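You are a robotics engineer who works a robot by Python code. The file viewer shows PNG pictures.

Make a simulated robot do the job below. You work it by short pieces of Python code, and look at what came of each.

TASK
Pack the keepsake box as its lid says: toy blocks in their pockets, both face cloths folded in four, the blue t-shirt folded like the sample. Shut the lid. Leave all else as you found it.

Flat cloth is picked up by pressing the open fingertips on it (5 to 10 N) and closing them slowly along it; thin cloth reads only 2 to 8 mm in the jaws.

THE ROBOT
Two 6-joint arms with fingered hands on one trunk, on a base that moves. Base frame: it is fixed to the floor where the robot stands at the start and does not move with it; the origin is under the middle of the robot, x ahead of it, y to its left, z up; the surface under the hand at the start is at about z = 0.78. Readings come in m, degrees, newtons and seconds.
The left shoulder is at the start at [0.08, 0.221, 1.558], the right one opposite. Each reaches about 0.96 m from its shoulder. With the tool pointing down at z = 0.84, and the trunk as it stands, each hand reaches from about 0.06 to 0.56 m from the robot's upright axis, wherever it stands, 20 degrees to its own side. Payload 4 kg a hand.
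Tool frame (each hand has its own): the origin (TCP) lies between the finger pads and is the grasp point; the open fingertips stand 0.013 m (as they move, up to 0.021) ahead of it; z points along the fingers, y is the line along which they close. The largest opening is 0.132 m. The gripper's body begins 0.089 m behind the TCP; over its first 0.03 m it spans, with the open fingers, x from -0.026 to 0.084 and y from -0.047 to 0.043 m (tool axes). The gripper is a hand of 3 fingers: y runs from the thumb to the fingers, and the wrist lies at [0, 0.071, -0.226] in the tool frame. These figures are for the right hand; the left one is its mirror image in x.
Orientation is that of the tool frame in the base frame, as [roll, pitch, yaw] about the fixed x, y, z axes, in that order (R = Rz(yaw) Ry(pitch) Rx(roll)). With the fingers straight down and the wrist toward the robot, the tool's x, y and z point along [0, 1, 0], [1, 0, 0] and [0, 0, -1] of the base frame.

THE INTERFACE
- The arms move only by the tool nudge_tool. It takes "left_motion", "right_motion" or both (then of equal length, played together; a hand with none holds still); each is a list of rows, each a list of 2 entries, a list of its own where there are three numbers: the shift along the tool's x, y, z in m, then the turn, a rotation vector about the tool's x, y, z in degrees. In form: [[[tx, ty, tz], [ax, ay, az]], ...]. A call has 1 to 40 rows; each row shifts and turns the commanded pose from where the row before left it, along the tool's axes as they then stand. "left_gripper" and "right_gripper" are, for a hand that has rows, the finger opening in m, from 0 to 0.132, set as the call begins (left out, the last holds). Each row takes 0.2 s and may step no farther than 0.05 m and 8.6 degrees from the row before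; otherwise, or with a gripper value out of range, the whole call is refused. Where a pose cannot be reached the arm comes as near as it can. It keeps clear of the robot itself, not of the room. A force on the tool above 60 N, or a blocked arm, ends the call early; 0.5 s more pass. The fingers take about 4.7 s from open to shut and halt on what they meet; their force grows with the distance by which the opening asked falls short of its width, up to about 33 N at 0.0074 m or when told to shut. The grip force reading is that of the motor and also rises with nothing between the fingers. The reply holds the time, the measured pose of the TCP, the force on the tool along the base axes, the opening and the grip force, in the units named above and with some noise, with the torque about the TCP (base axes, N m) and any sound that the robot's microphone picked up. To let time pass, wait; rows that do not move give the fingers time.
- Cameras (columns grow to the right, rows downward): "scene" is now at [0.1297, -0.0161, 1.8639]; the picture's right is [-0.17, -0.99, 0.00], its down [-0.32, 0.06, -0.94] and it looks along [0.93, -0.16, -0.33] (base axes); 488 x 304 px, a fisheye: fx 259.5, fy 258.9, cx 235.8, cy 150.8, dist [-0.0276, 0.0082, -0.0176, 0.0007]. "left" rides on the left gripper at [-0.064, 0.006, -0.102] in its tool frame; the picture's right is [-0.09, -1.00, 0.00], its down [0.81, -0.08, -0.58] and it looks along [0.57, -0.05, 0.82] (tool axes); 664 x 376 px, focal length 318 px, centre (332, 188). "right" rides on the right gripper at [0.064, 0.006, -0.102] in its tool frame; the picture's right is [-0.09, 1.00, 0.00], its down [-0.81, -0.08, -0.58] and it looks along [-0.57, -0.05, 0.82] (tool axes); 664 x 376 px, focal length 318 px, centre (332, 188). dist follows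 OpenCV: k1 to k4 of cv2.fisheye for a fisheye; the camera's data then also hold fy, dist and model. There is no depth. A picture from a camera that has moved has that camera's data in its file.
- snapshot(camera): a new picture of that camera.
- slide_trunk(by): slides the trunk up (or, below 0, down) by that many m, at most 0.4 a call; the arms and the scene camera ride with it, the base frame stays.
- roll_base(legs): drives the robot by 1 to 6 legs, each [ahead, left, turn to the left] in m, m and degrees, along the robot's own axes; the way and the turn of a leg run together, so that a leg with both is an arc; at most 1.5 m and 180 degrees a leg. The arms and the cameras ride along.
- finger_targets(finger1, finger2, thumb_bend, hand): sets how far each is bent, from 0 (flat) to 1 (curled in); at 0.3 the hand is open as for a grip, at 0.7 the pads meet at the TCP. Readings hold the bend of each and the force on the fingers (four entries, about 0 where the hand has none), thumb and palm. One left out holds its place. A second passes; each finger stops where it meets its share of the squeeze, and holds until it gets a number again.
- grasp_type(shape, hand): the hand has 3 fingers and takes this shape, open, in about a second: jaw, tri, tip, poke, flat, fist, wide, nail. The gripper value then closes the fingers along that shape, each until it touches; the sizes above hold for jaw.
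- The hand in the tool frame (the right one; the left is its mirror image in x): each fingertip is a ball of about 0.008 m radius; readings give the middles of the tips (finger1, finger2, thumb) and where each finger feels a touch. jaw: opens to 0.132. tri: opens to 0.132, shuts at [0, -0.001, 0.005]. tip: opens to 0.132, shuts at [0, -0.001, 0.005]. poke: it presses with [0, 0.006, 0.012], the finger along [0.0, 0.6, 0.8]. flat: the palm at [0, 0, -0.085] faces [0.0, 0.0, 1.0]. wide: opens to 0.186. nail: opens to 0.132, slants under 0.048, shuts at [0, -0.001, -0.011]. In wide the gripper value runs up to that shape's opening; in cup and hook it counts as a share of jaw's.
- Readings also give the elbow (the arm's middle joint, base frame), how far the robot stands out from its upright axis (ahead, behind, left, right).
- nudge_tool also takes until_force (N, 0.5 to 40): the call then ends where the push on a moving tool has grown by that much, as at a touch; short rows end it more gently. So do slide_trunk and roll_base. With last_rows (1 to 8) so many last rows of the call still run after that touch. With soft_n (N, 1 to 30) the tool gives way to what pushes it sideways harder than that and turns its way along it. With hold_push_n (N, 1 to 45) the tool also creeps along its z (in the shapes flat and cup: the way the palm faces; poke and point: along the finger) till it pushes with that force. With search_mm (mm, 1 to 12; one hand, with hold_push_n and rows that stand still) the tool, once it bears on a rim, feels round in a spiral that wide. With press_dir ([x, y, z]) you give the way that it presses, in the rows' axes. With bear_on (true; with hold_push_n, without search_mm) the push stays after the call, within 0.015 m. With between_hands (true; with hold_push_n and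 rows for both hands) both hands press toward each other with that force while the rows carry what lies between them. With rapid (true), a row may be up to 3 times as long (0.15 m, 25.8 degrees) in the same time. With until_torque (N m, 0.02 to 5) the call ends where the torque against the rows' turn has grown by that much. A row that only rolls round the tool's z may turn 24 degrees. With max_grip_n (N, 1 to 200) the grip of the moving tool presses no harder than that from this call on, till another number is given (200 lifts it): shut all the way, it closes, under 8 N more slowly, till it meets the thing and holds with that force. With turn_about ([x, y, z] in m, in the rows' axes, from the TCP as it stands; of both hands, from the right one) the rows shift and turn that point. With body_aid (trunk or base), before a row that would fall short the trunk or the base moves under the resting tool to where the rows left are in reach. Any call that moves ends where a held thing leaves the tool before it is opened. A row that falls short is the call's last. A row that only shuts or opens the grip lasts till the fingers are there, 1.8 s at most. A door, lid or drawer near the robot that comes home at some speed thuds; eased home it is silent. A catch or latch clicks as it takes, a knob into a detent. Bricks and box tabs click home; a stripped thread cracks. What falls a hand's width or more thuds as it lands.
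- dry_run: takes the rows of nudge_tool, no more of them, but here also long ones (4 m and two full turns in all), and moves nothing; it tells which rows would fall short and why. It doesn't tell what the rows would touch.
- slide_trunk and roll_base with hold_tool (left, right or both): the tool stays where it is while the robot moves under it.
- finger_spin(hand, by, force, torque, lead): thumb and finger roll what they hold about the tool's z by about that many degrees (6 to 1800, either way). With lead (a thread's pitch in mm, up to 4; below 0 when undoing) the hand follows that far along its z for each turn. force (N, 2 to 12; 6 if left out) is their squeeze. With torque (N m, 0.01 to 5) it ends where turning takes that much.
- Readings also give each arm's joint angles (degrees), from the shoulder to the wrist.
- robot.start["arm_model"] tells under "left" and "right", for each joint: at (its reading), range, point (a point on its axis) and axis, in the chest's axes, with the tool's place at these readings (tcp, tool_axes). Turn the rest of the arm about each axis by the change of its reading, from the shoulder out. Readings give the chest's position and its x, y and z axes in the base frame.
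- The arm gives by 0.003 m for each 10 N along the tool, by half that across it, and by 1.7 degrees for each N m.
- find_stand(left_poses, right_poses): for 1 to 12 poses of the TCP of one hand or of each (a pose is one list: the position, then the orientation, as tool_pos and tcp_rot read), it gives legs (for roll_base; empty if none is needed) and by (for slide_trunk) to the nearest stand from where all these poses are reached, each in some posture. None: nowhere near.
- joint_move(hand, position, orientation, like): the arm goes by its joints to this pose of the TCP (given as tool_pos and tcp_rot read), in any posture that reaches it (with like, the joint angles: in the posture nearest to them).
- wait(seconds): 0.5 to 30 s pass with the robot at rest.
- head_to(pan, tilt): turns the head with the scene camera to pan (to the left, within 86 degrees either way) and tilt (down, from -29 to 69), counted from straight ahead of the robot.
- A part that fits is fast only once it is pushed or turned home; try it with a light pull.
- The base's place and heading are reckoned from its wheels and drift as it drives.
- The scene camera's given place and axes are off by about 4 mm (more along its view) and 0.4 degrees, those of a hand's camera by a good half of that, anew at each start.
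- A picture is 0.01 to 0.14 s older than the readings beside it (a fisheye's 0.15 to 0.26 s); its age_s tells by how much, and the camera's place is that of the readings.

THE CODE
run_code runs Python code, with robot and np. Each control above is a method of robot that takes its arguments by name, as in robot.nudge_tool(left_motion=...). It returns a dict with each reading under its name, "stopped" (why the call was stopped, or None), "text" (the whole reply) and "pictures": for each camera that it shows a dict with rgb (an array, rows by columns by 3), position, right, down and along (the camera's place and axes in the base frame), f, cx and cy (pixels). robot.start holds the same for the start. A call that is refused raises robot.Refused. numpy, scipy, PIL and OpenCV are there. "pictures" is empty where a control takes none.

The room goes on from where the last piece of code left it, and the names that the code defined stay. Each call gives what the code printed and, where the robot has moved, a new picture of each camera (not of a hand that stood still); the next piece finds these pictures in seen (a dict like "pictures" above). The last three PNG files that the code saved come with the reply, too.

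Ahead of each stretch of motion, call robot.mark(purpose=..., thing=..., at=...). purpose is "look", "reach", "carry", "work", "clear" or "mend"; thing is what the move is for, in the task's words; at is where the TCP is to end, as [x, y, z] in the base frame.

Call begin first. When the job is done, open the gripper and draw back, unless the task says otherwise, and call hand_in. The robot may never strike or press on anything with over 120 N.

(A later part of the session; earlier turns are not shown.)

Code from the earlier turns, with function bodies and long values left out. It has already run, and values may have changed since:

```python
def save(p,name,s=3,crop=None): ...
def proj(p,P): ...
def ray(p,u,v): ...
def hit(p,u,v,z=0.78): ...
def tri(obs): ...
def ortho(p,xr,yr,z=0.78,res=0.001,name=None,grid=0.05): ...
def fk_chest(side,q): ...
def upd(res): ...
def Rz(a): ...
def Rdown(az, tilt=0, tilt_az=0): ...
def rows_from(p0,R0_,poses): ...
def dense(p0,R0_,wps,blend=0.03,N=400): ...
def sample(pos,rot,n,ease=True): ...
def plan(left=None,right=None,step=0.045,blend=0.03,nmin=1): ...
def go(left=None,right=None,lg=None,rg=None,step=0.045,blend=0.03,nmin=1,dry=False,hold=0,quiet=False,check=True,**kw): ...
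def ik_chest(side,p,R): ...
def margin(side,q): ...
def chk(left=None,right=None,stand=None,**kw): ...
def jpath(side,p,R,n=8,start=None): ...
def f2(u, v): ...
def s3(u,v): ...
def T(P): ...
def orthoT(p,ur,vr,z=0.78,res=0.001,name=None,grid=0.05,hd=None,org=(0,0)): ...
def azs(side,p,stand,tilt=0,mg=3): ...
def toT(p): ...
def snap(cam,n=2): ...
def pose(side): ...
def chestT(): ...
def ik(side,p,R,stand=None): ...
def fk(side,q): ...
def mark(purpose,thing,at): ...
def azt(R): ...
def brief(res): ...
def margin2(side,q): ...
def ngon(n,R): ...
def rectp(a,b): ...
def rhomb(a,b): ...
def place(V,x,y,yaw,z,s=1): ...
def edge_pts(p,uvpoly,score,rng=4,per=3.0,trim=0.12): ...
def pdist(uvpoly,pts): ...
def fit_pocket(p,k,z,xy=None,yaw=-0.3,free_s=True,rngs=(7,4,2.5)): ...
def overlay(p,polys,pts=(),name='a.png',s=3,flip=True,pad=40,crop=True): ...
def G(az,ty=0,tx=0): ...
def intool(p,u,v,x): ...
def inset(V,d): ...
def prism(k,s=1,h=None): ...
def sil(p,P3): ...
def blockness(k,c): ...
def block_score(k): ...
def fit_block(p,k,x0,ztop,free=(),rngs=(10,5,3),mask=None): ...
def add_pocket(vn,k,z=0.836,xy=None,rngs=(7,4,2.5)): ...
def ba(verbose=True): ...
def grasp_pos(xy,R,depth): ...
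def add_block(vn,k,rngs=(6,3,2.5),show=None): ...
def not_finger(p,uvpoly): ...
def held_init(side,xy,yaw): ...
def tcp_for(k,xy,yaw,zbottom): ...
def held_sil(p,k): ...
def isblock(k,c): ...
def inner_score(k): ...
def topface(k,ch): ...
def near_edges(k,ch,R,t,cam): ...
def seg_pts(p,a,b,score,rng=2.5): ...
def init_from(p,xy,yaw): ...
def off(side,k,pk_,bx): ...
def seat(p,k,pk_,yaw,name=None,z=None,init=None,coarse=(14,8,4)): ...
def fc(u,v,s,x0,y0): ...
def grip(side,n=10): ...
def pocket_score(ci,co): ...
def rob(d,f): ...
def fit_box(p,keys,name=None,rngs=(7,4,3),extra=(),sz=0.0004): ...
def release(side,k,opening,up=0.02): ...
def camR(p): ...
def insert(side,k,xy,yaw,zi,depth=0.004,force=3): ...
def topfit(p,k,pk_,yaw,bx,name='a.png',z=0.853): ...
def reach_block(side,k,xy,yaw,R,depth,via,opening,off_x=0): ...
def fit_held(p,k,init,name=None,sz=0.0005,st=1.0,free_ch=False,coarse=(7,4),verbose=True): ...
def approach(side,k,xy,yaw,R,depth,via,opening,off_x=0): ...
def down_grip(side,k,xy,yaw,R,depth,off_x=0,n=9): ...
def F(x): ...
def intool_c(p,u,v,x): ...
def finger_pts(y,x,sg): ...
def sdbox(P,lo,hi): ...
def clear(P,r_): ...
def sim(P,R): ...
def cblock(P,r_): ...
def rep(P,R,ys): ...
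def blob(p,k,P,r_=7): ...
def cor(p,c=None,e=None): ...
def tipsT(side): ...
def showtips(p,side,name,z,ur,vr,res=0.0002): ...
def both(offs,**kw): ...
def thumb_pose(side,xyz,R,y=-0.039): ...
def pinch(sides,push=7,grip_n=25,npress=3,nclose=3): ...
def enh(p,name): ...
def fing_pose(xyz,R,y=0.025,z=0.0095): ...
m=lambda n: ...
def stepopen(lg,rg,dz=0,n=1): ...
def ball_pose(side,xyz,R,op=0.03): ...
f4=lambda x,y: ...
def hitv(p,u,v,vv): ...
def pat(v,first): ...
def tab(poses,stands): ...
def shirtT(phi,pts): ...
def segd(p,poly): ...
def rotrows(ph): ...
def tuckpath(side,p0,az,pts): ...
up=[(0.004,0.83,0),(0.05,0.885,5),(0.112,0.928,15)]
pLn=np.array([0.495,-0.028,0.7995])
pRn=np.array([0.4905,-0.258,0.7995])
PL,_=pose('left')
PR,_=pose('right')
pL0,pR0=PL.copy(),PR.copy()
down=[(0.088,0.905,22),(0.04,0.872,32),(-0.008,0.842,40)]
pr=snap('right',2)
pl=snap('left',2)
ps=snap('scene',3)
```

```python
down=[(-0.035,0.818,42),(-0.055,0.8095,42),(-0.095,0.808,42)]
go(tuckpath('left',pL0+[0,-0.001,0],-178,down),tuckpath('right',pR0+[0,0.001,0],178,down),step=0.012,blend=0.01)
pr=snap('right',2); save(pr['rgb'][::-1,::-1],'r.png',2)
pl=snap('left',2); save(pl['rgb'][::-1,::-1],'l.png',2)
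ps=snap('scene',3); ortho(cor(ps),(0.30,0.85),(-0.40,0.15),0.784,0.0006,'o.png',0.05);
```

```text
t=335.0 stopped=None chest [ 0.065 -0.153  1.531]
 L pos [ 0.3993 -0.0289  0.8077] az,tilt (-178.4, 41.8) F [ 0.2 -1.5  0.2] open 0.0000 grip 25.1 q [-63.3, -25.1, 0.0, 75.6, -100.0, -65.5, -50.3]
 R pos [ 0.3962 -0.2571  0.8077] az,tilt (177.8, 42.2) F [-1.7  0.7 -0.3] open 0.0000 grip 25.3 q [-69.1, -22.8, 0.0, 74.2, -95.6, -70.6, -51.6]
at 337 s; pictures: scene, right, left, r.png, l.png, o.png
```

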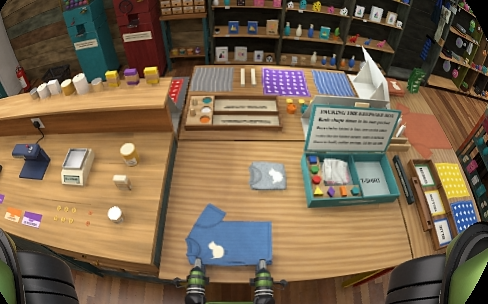

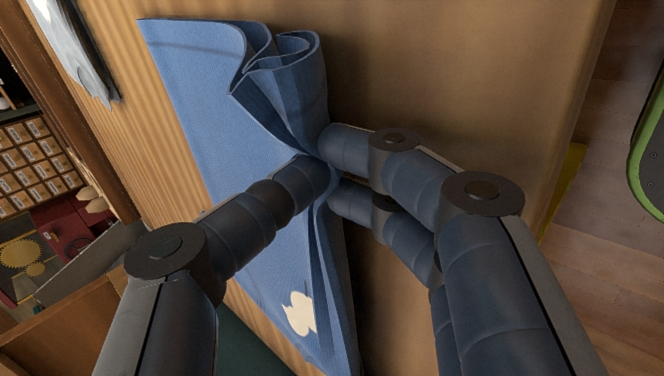

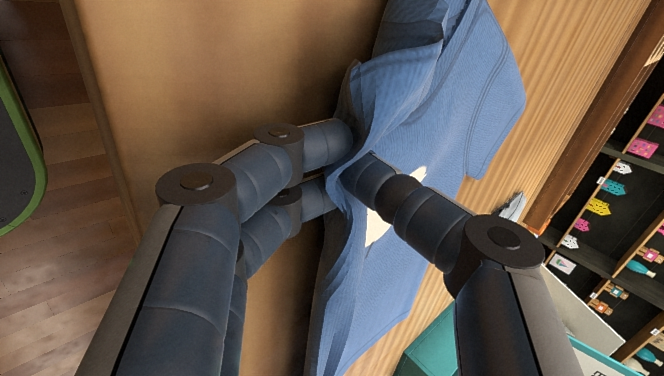

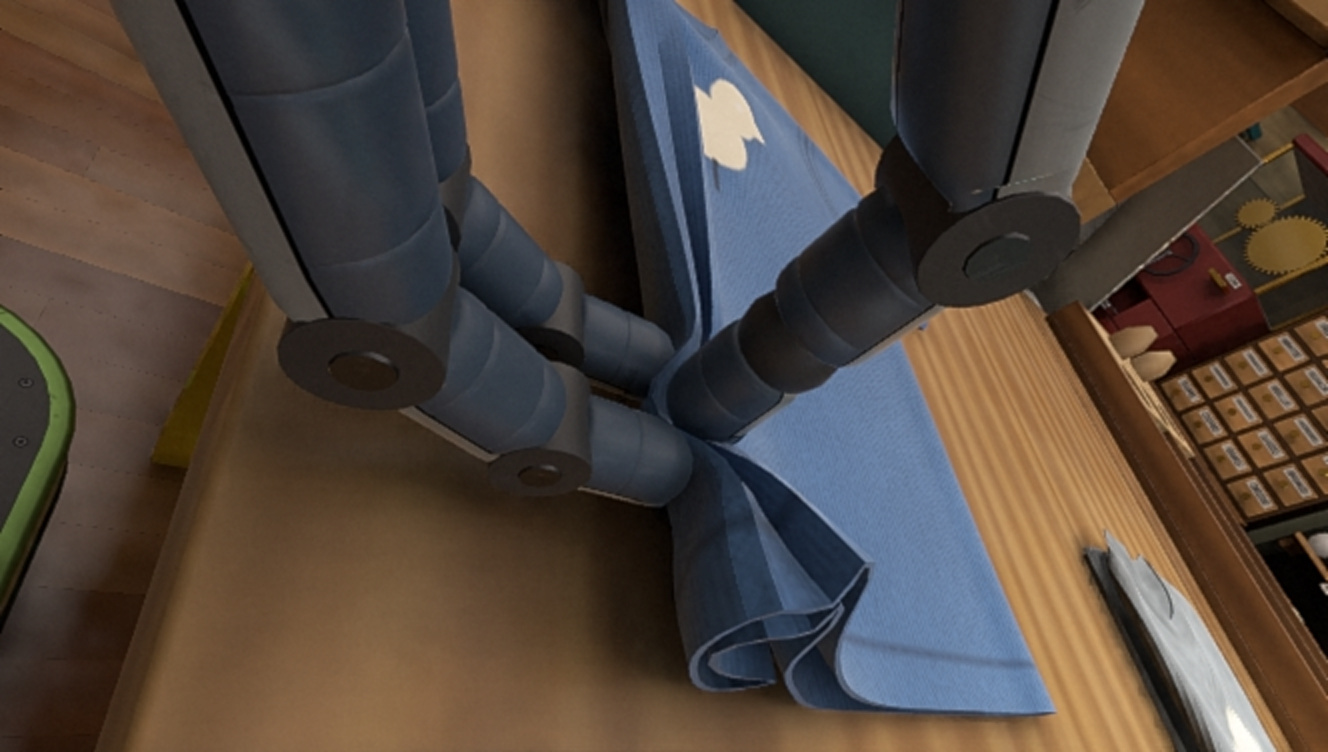

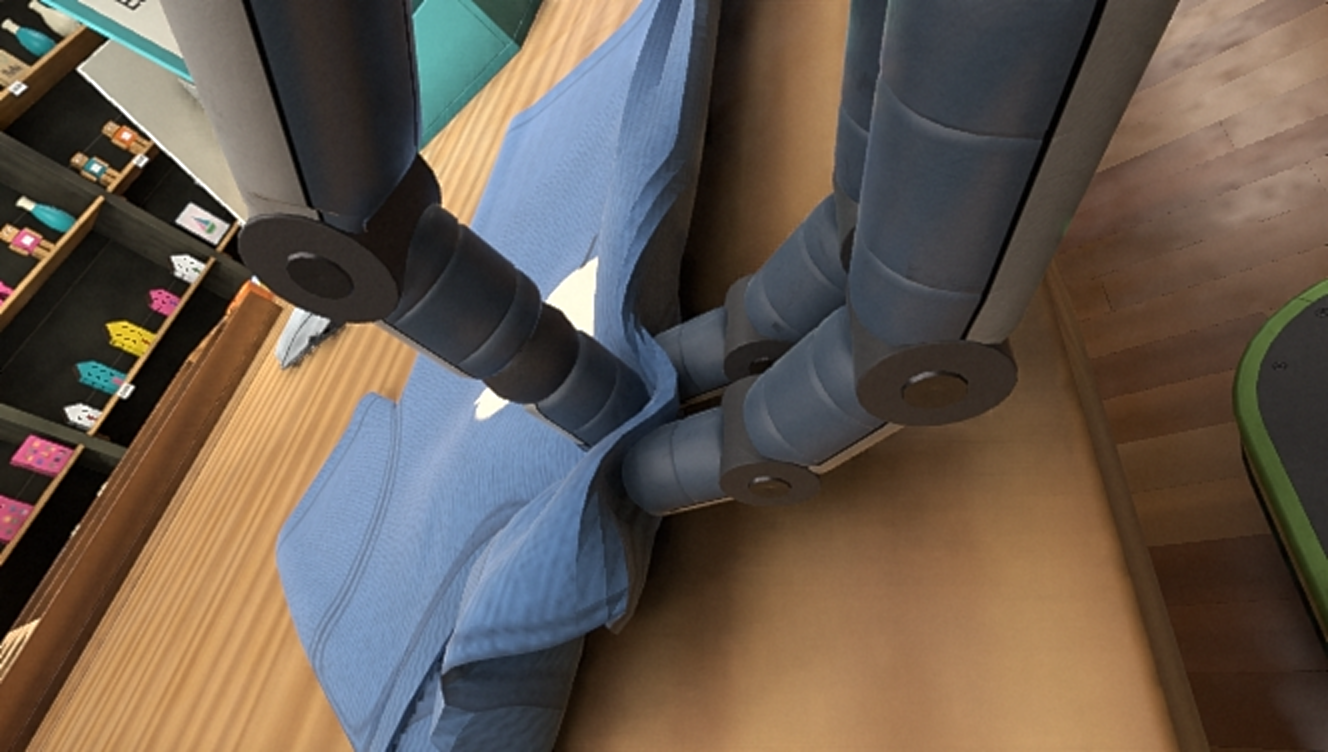

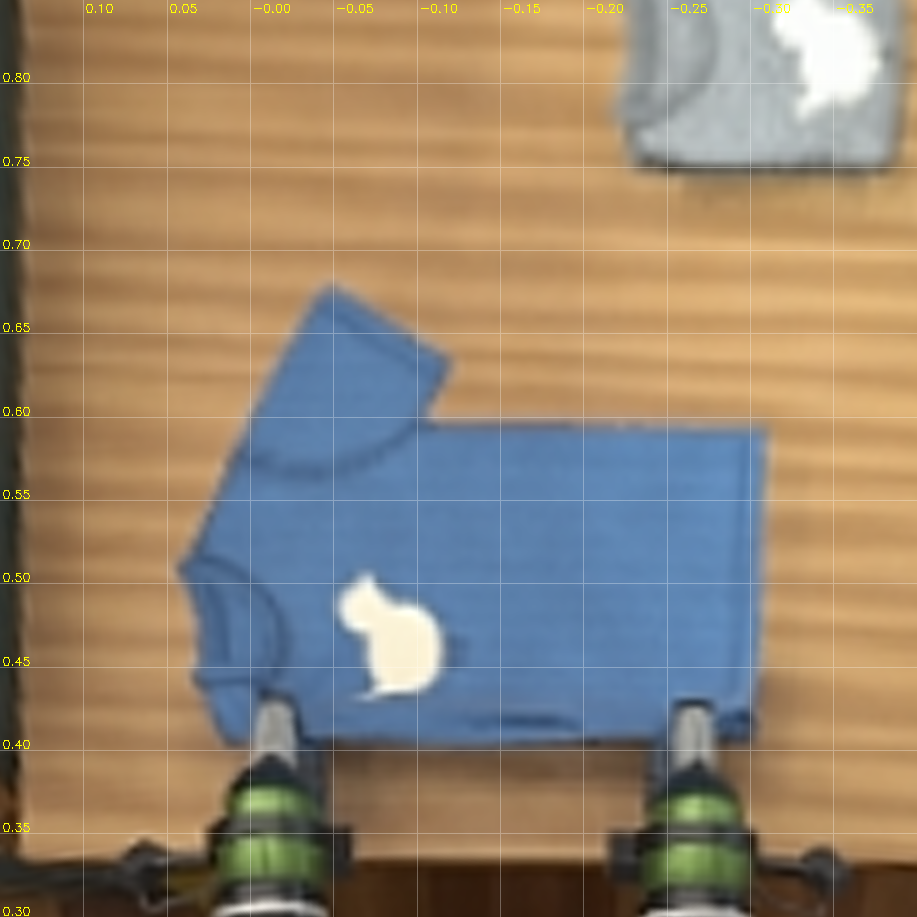

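```python
PL,RL=pose('left'); PR,RR=pose('right')
mark('clear','blue t-shirt',PR+[-0.03,0,0.04])
go([(PL+[0,0,0.004],RL)],[(PR+[0,0,0.004],RR)],lg=0.016,rg=0.016,hold=4,quiet=True)
PL,RL=pose('left'); PR,RR=pose('right')
go([(PL+[-0.025,0,0.006],RL),(PL+[-0.025,0,0.045],G(-178,0,30))],[(PR+[-0.025,0,0.006],RR),(PR+[-0.025,0,0.045],G(178,0,30))],step=0.012,blend=0.012)
pr=snap('right',2); save(pr['rgb'][::-1,::-1],'r.png',2)
pl=snap('left',2); save(pl['rgb'][::-1,::-1],'l.png',2)
ps=snap('scene',3); ortho(cor(ps),(0.30,0.75),(-0.40,0.15),0.784,0.0005,'o.png',0.05);
```

```text
t=341.1 stopped=None chest [ 0.065 -0.153  1.531]
 L pos [ 0.3739 -0.0291  0.8565] az,tilt (-178.0, 30.4) F [ 0.1 -1.5 -0.2] open 0.0169 grip 0.1 q [-62.3, -33.4, 0.0, 97.8, -81.5, -59.2, -71.4]
 R pos [ 0.3701 -0.2566  0.8567] az,tilt (178.3, 29.9) F [-1.1 -0.8 -0.6] open 0.0171 grip 0.0 q [-67.4, -31.3, 0.0, 97.3, -78.5, -63.9, -72.7]
at 341 s; pictures: scene, right, left, r.png, l.png, o.png
```

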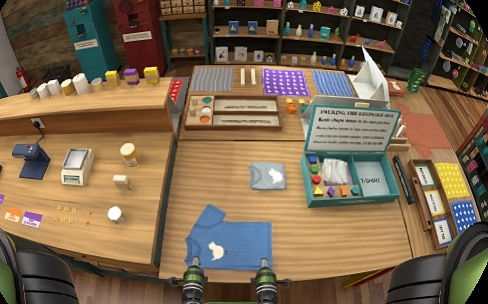

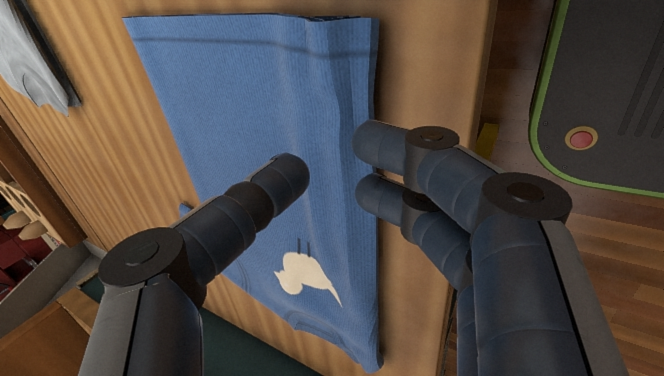

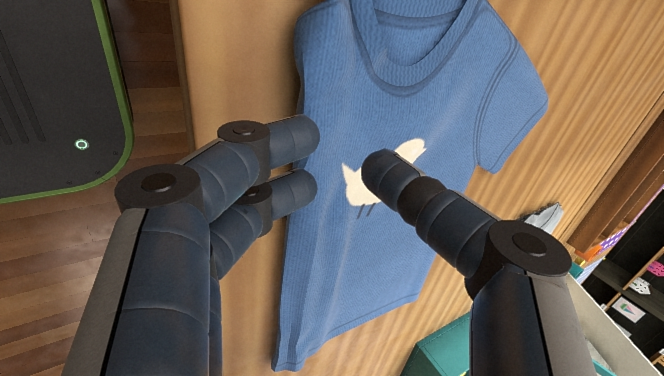

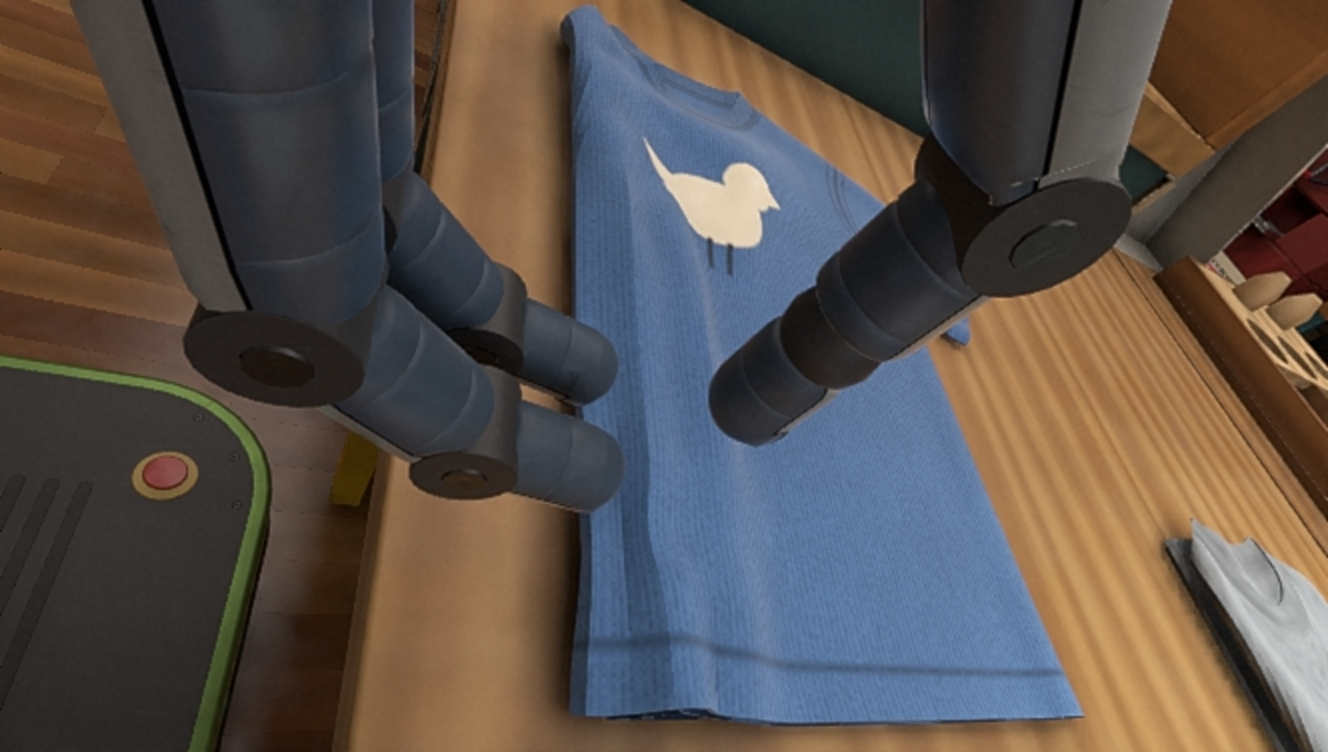

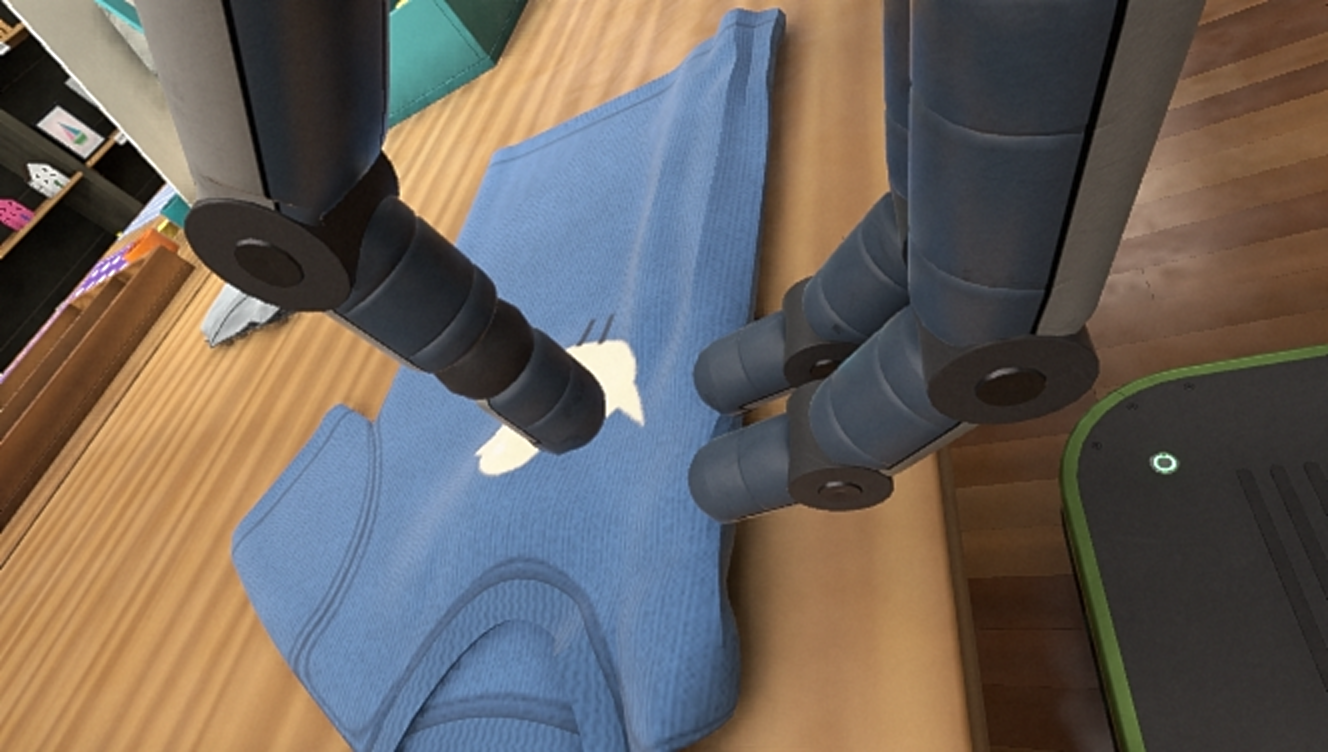

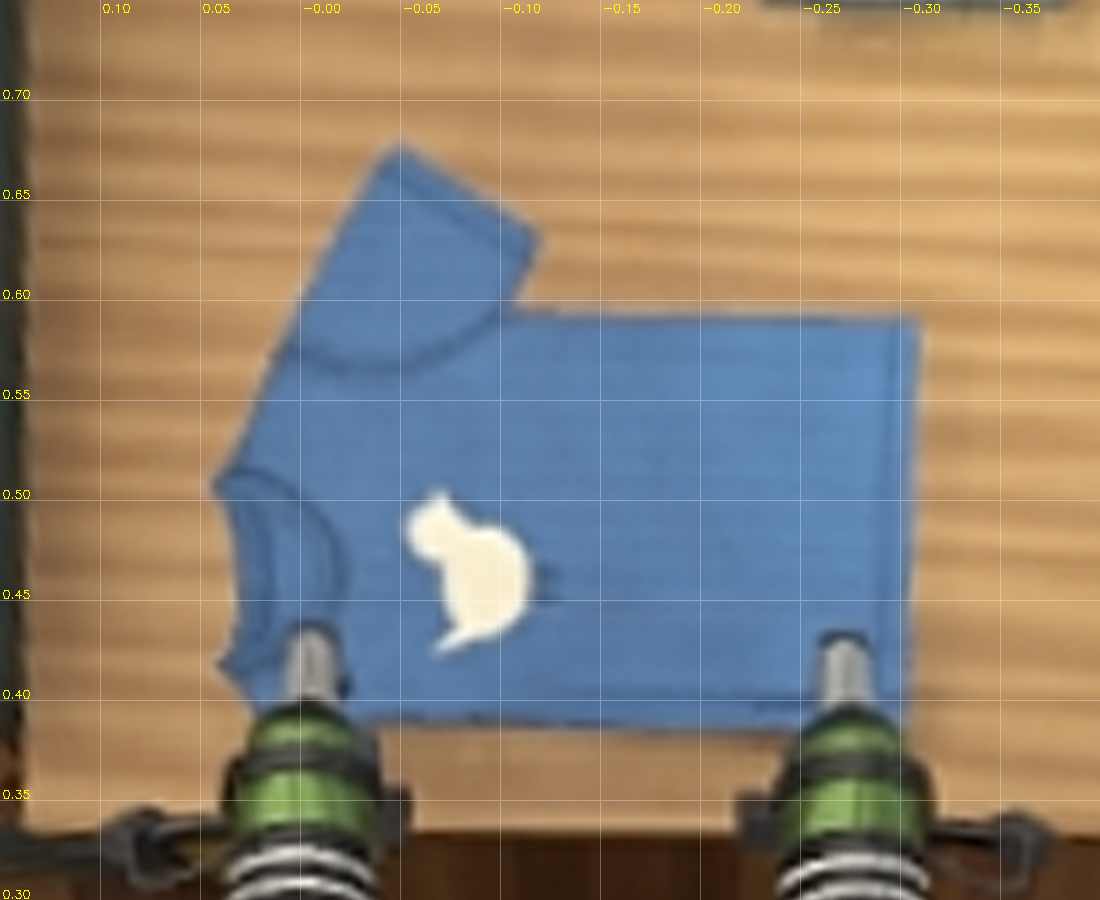

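```python
pLf=np.array([0.538,-0.016,0.80]); pRf=np.array([0.5345,-0.263,0.80])
upL=[(-0.004,0.83,0),(-0.05,0.878,0),(-0.115,0.912,-5)]; upR=[(-0.004,0.825,0),(-0.04,0.862,0),(-0.095,0.888,-5)]
dn=[(-0.075,0.882,-15),(-0.04,0.845,-27),(-0.02,0.822,-33),(0.0,0.810,-35),(0.03,0.807,-35)]
Lp=[(pLf+[0,0,0.03],G(-178))]+tuckpath('left',pLf,-177,upL+dn); Rp=[(pRf+[0,0,0.03],G(178))]+tuckpath('right',pRf,177,upR+dn)
chk(Lp,Rp,step=0.035); go(Lp,Rp,step=0.035,dry=True);
```

```text
left margins [33, 37, 43, 34, 22, 18, 18, 19, 18, 17, 13, 10, 8, 6, 5, 4, 4] end [  -9.   31.    0.   31.   -1.  -57. -167.]
right margins [35, 39, 43, 43, 31, 25, 25, 25, 24, 21, 17, 14, 12, 10, 8, 8, 7] end [ -12.   31.    0.   30.   -2.  -56. -164.]
17 rows: every row is in reach
left fingertips at the last pose, as now bent (base frame): [[0.524, 0.171, 0.811], [0.534, 0.149, 0.811], [0.555, 0.17, 0.793]]
right fingertips at the last pose, as now bent (base frame): [[0.607, -0.086, 0.812], [0.601, -0.063, 0.812], [0.63, -0.067, 0.794]]
at 341 s; pictures: scene
```

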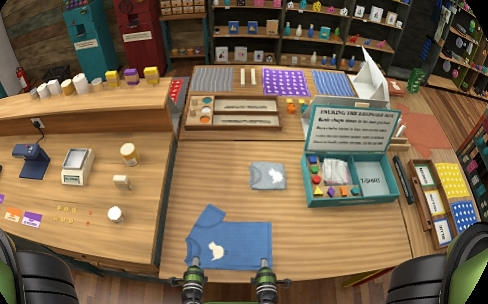

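```python
mark('reach','blue t-shirt',pRf)
go([(pLf+[0,0,0.03],G(-178))],[(pRf+[0,0,0.03],G(178))],lg=0.042,rg=0.042,step=0.03)
pr=snap('right',2); pl=snap('left',2)
showtips(pl,'left','a.png',0.786,(0.36,0.70),(-0.20,0.06),0.0004); showtips(pr,'right','b.png',0.786,(0.36,0.70),(-0.33,-0.05),0.0004)
save(pl['rgb'][::-1,::-1],'l.png',2)
```

```text
t=343.1 stopped=None chest [ 0.066 -0.153  1.531]
 L pos [ 0.5383 -0.016   0.8296] az,tilt (-177.9, 0.5) F [-0.9 -0.2  0.6] open 0.0424 grip 0.0 q [-14.9, -4.9, 0.0, 84.7, -15.7, -42.4, -155.1]
 R pos [ 0.5348 -0.2627  0.8299] az,tilt (178.0, 0.2) F [ 0.3 -0.5  0.5] open 0.0426 grip 0.0 q [-19.4, -4.6, 0.0, 84.3, -19.9, -43.4, -148.4]
at 343 s; pictures: scene, right, left, a.png, b.png, l.png
```

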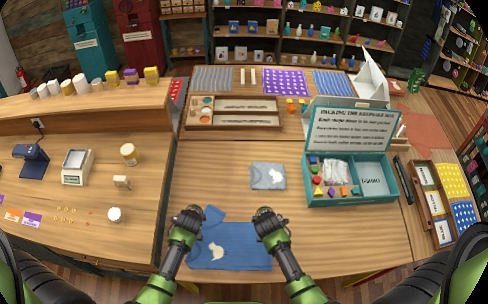

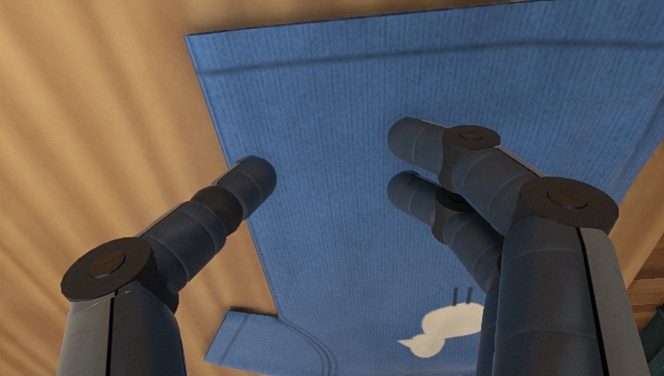

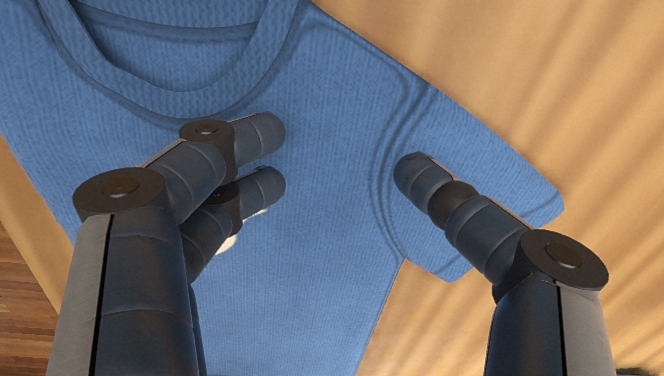

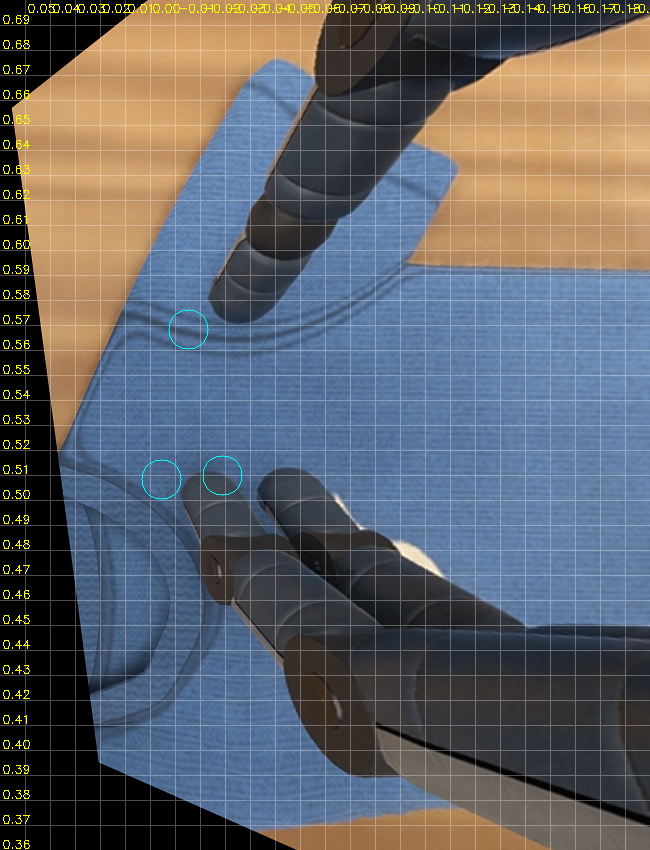

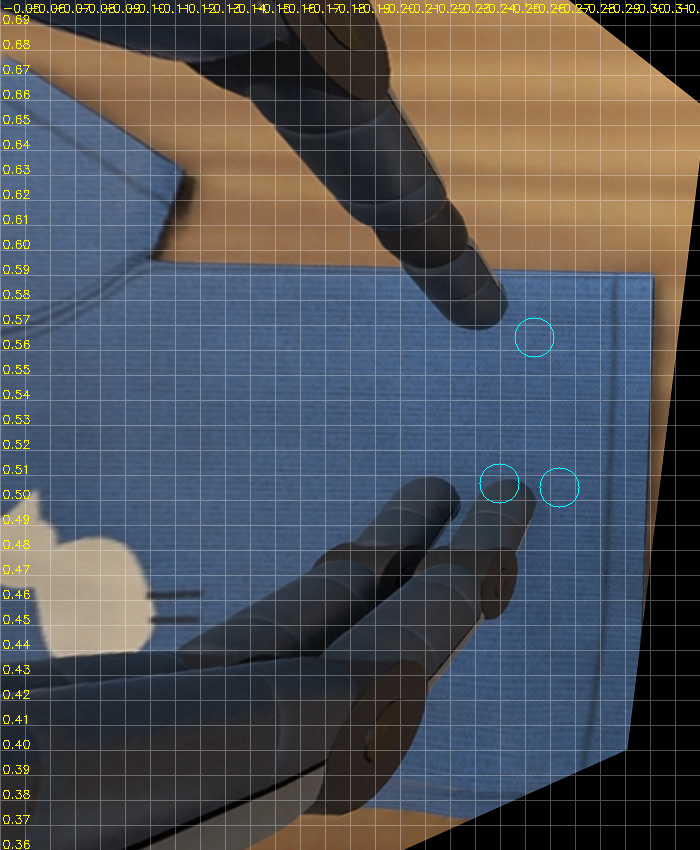

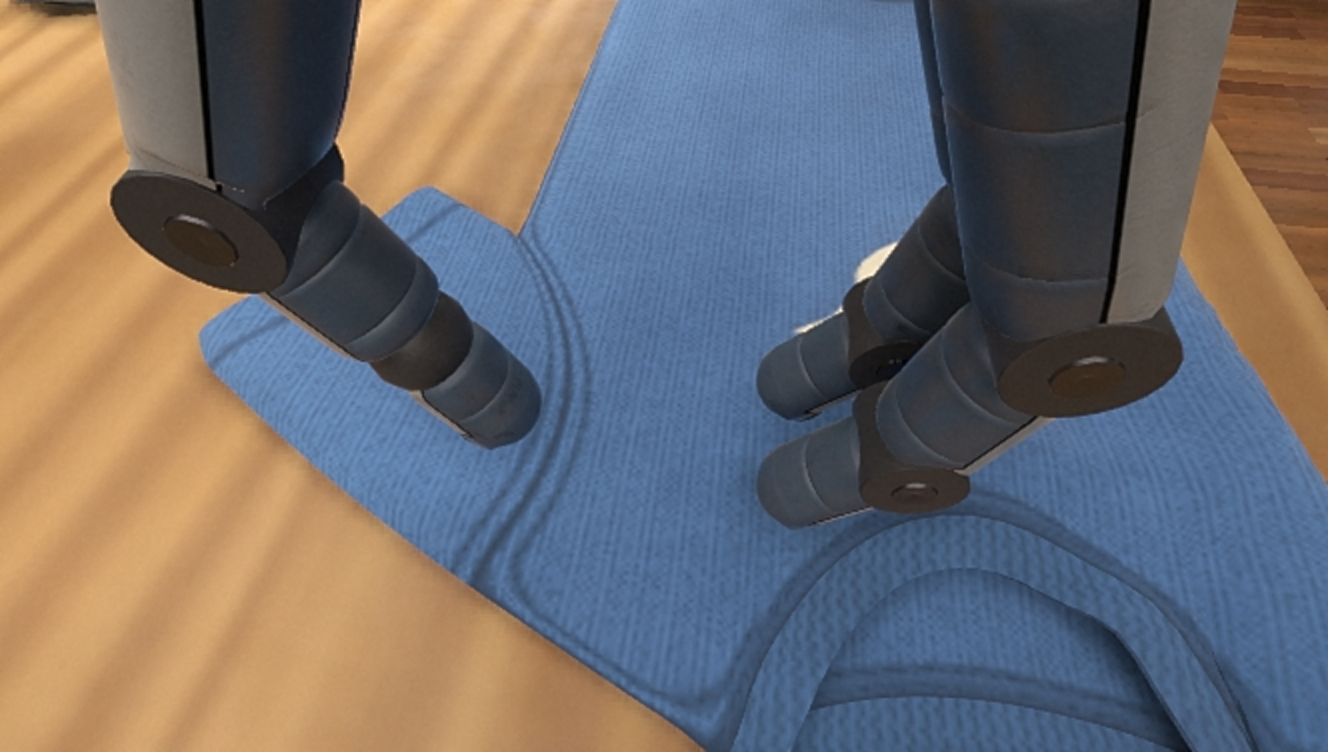

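```python
pLf=np.array([0.5415,-0.016,0.80]); pRf=np.array([0.537,-0.263,0.7995])
go([(pLf,G(-178))],[(pRf,G(178))],step=0.012)
mark('work','blue t-shirt',pRf)
pinch(['left','right'],push=7)
pr=snap('right',2); save(pr['rgb'][::-1,::-1],'r.png',2)
pl=snap('left',2); save(pl['rgb'][::-1,::-1],'l.png',2)
ps=snap('scene',3); ortho(cor(ps),(0.30,0.75),(-0.40,0.15),0.784,0.0005,'o.png',0.05);
```

```text
t=344.2 stopped=None chest [ 0.067 -0.153  1.531]
 L pos [ 0.5417 -0.0159  0.7996] az,tilt (-177.9, 0.2) F [-0.3 -0.8  0.6] open 0.0424 grip 0.1 q [-14.8, -3.1, 0.0, 77.5, -17.8, -36.8, -152.5]
 R pos [ 0.5378 -0.263   0.7996] az,tilt (178.0, 0.2) F [ 1.  -0.4  0.7] open 0.0426 grip 0.0 q [-19.2, -2.6, 0.0, 77.0, -21.9, -38.3, -145.7]
t=345.5 stopped=None chest [ 0.065 -0.153  1.531]
 L pos [ 0.5418 -0.016   0.796 ] az,tilt (-177.9, 0.1) F [-0.3  0.2  9.3] open 0.0416 grip 0.0 q [-14.8, -2.6, 0.0, 76.1, -18.1, -36.1, -152.1]
 R pos [ 0.5376 -0.2628  0.7955] az,tilt (178.1, 0.2) F [-0.6 -1.5  8. ] open 0.0431 grip 0.1 q [-19.2, -2.1, 0.0, 75.5, -22.1, -37.5, -145.4]
t=349.0 stopped=None chest [ 0.065 -0.153  1.531]
 L pos [ 0.5417 -0.0161  0.7956] az,tilt (-178.0, 0.2) F [-2.  -0.6  5.9] open 0.0004 grip 25.1 q [-15.0, -2.7, 0.0, 76.1, -18.8, -36.0, -151.6]
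 R pos [ 0.5378 -0.2625  0.7966] az,tilt (178.0, 0.3) F [0.3 0.1 6. ] open 0.0000 grip 25.3 q [-19.1, -2.3, 0.0, 75.9, -22.1, -37.5, -145.4]
left [[-0.0127, 0.0064, 0.0047], [0.0121, 0.0068, 0.0049], [0.0002, -0.0078, 0.0032]] [0.71, 0.71, 0.73]
right [[0.0126, 0.0057, 0.0056], [-0.0119, 0.0056, 0.0055], [0.0006, -0.0077, 0.0036]] [0.71, 0.71, 0.71]
at 349 s; pictures: scene, right, left, r.png, l.png, o.png
```

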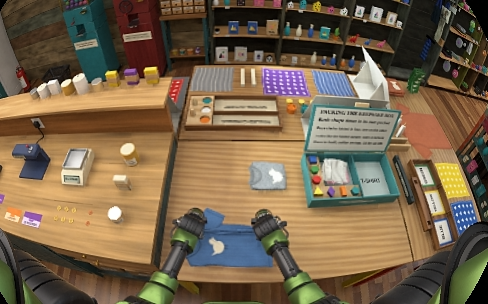

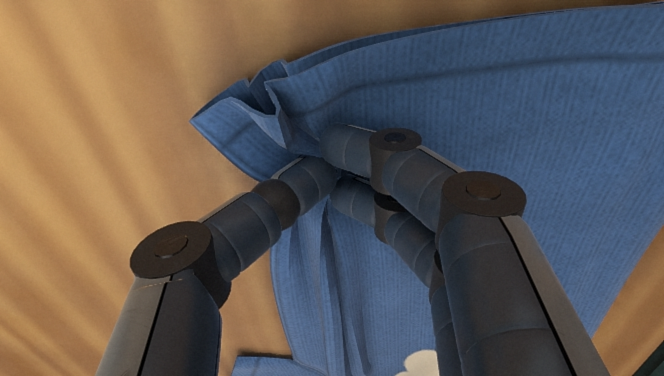

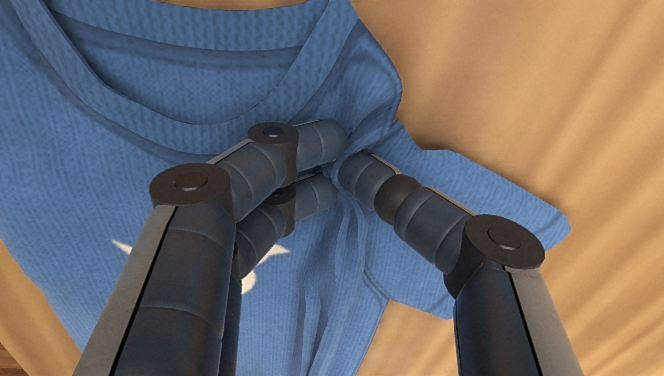

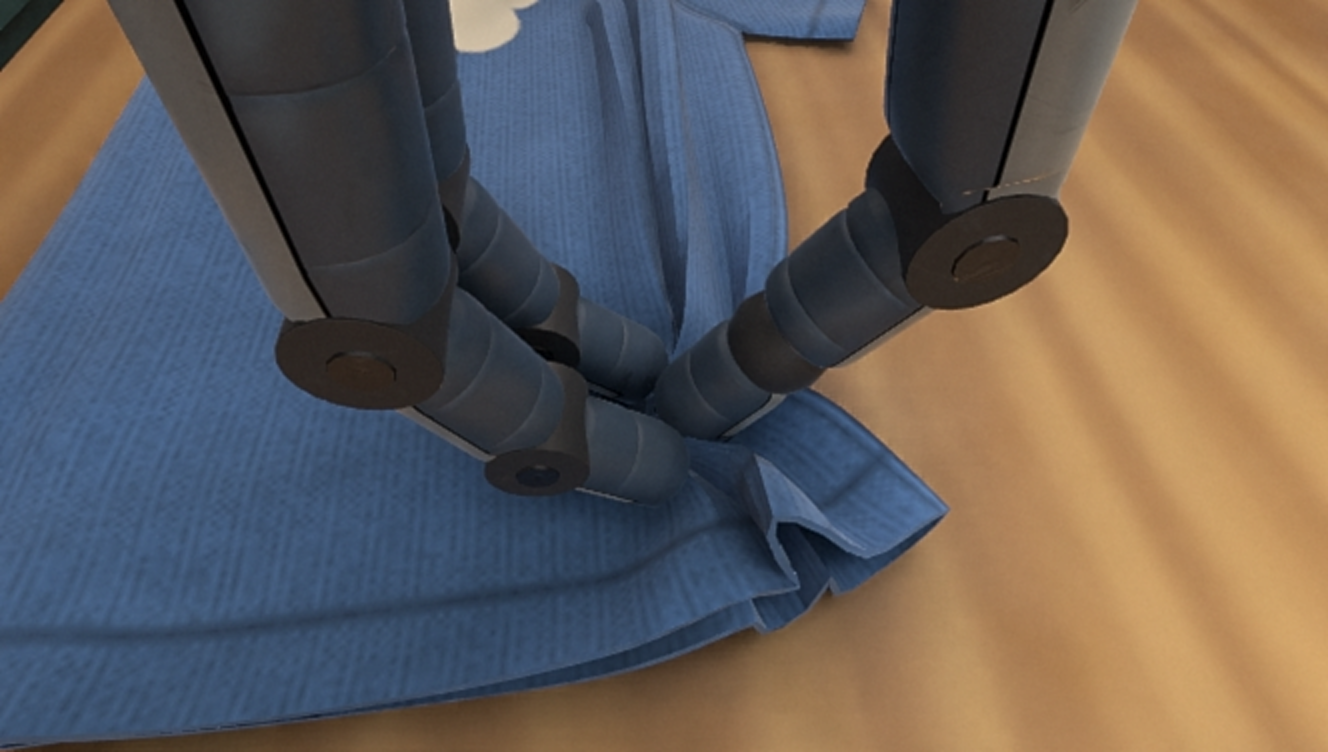

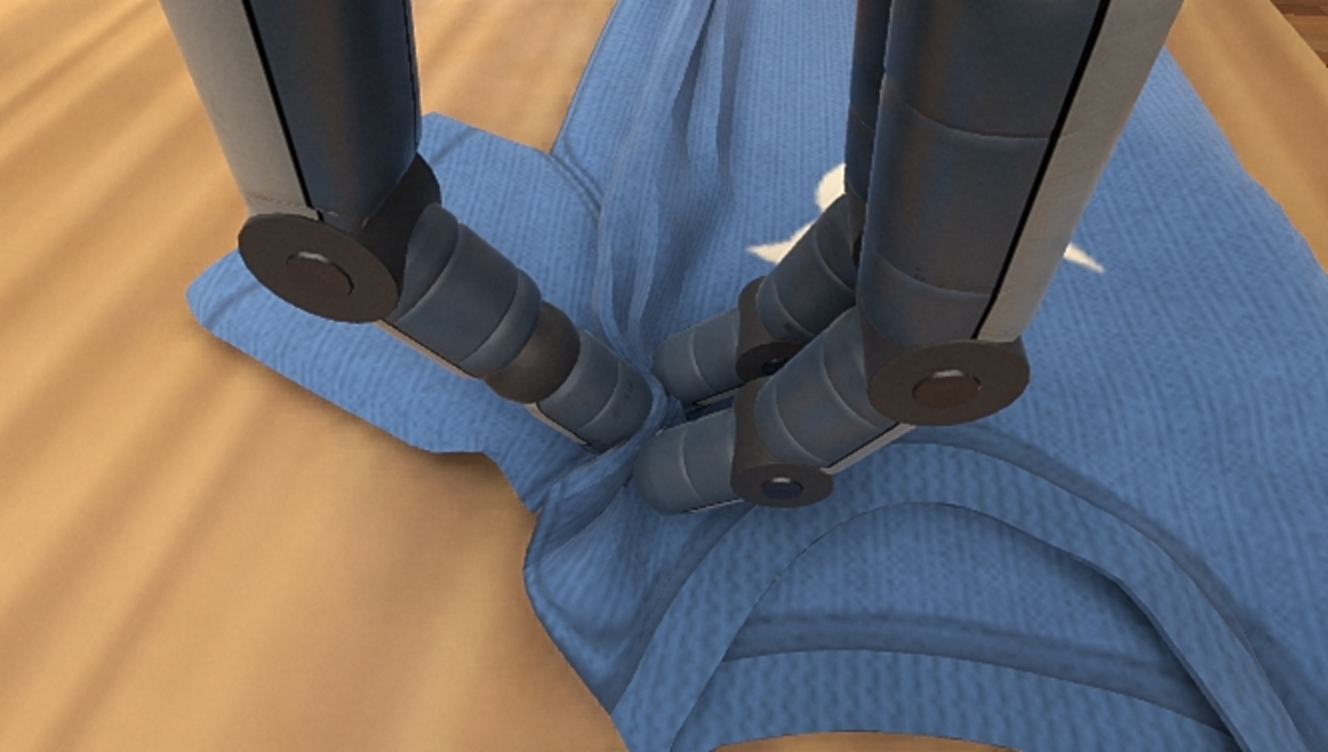

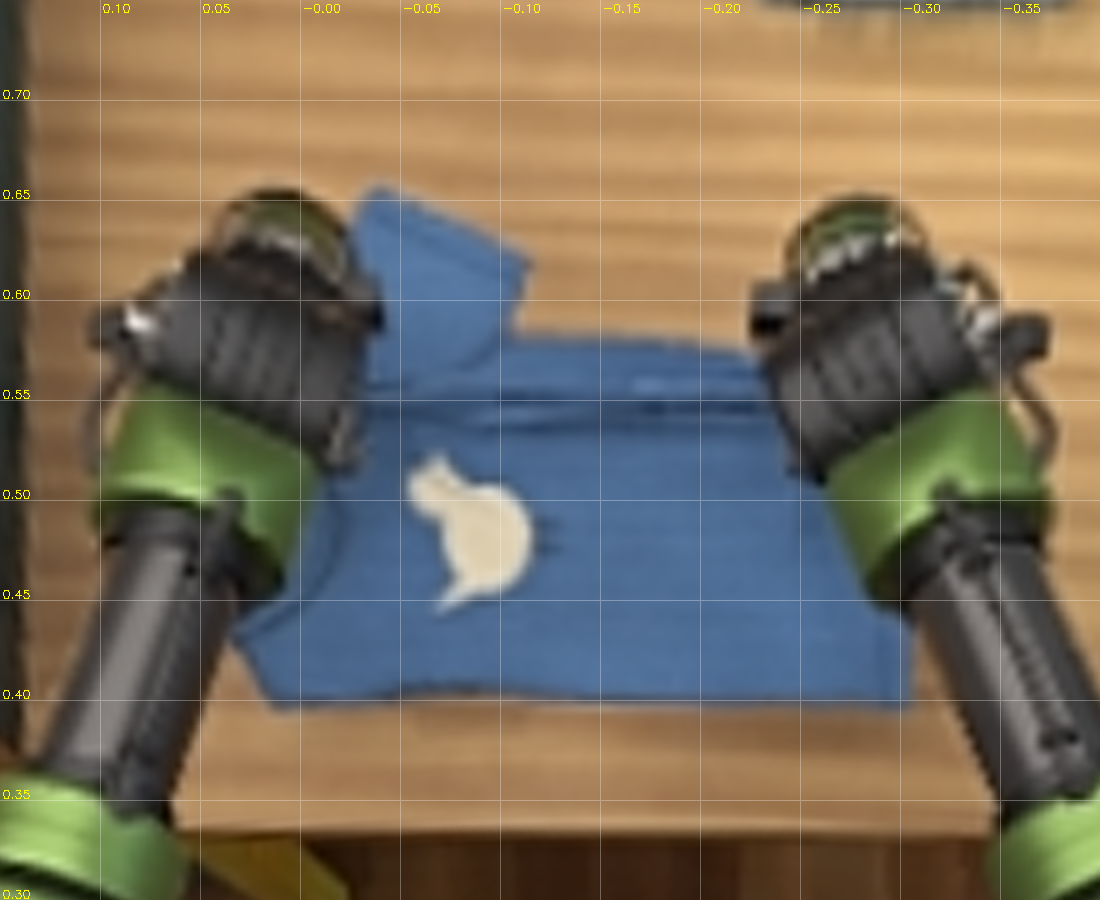

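```python
PL,_=pose('left'); PR,_=pose('right'); pL0,pR0=PL.copy(),PR.copy()
go(tuckpath('left',pL0+[0,-0.001,0],-178,[(-0.012,0.832,0)]),tuckpath('right',pR0+[0,0.001,0],178,[(-0.012,0.832,0)]),step=0.009)
pr=snap('right',2); save(pr['rgb'][::-1,::-1],'r.png',2)
pl=snap('left',2); save(pl['rgb'][::-1,::-1],'l.png',2)
```

```text
t=350.6 stopped=None chest [ 0.066 -0.153  1.531]
 L pos [ 0.5303 -0.0163  0.8294] az,tilt (-178.0, 0.2) F [ 0.2 -1.2 -0.8] open 0.0004 grip 24.9 q [-15.7, -6.4, 0.0, 86.0, -17.1, -41.9, -153.6]
 R pos [ 0.5253 -0.2617  0.8293] az,tilt (178.1, 0.1) F [ 0.7  0.4 -0.2] open 0.0000 grip 24.7 q [-20.3, -5.9, 0.0, 85.5, -21.0, -43.7, -147.0]
at 351 s; pictures: scene, right, left, r.png, l.png
```

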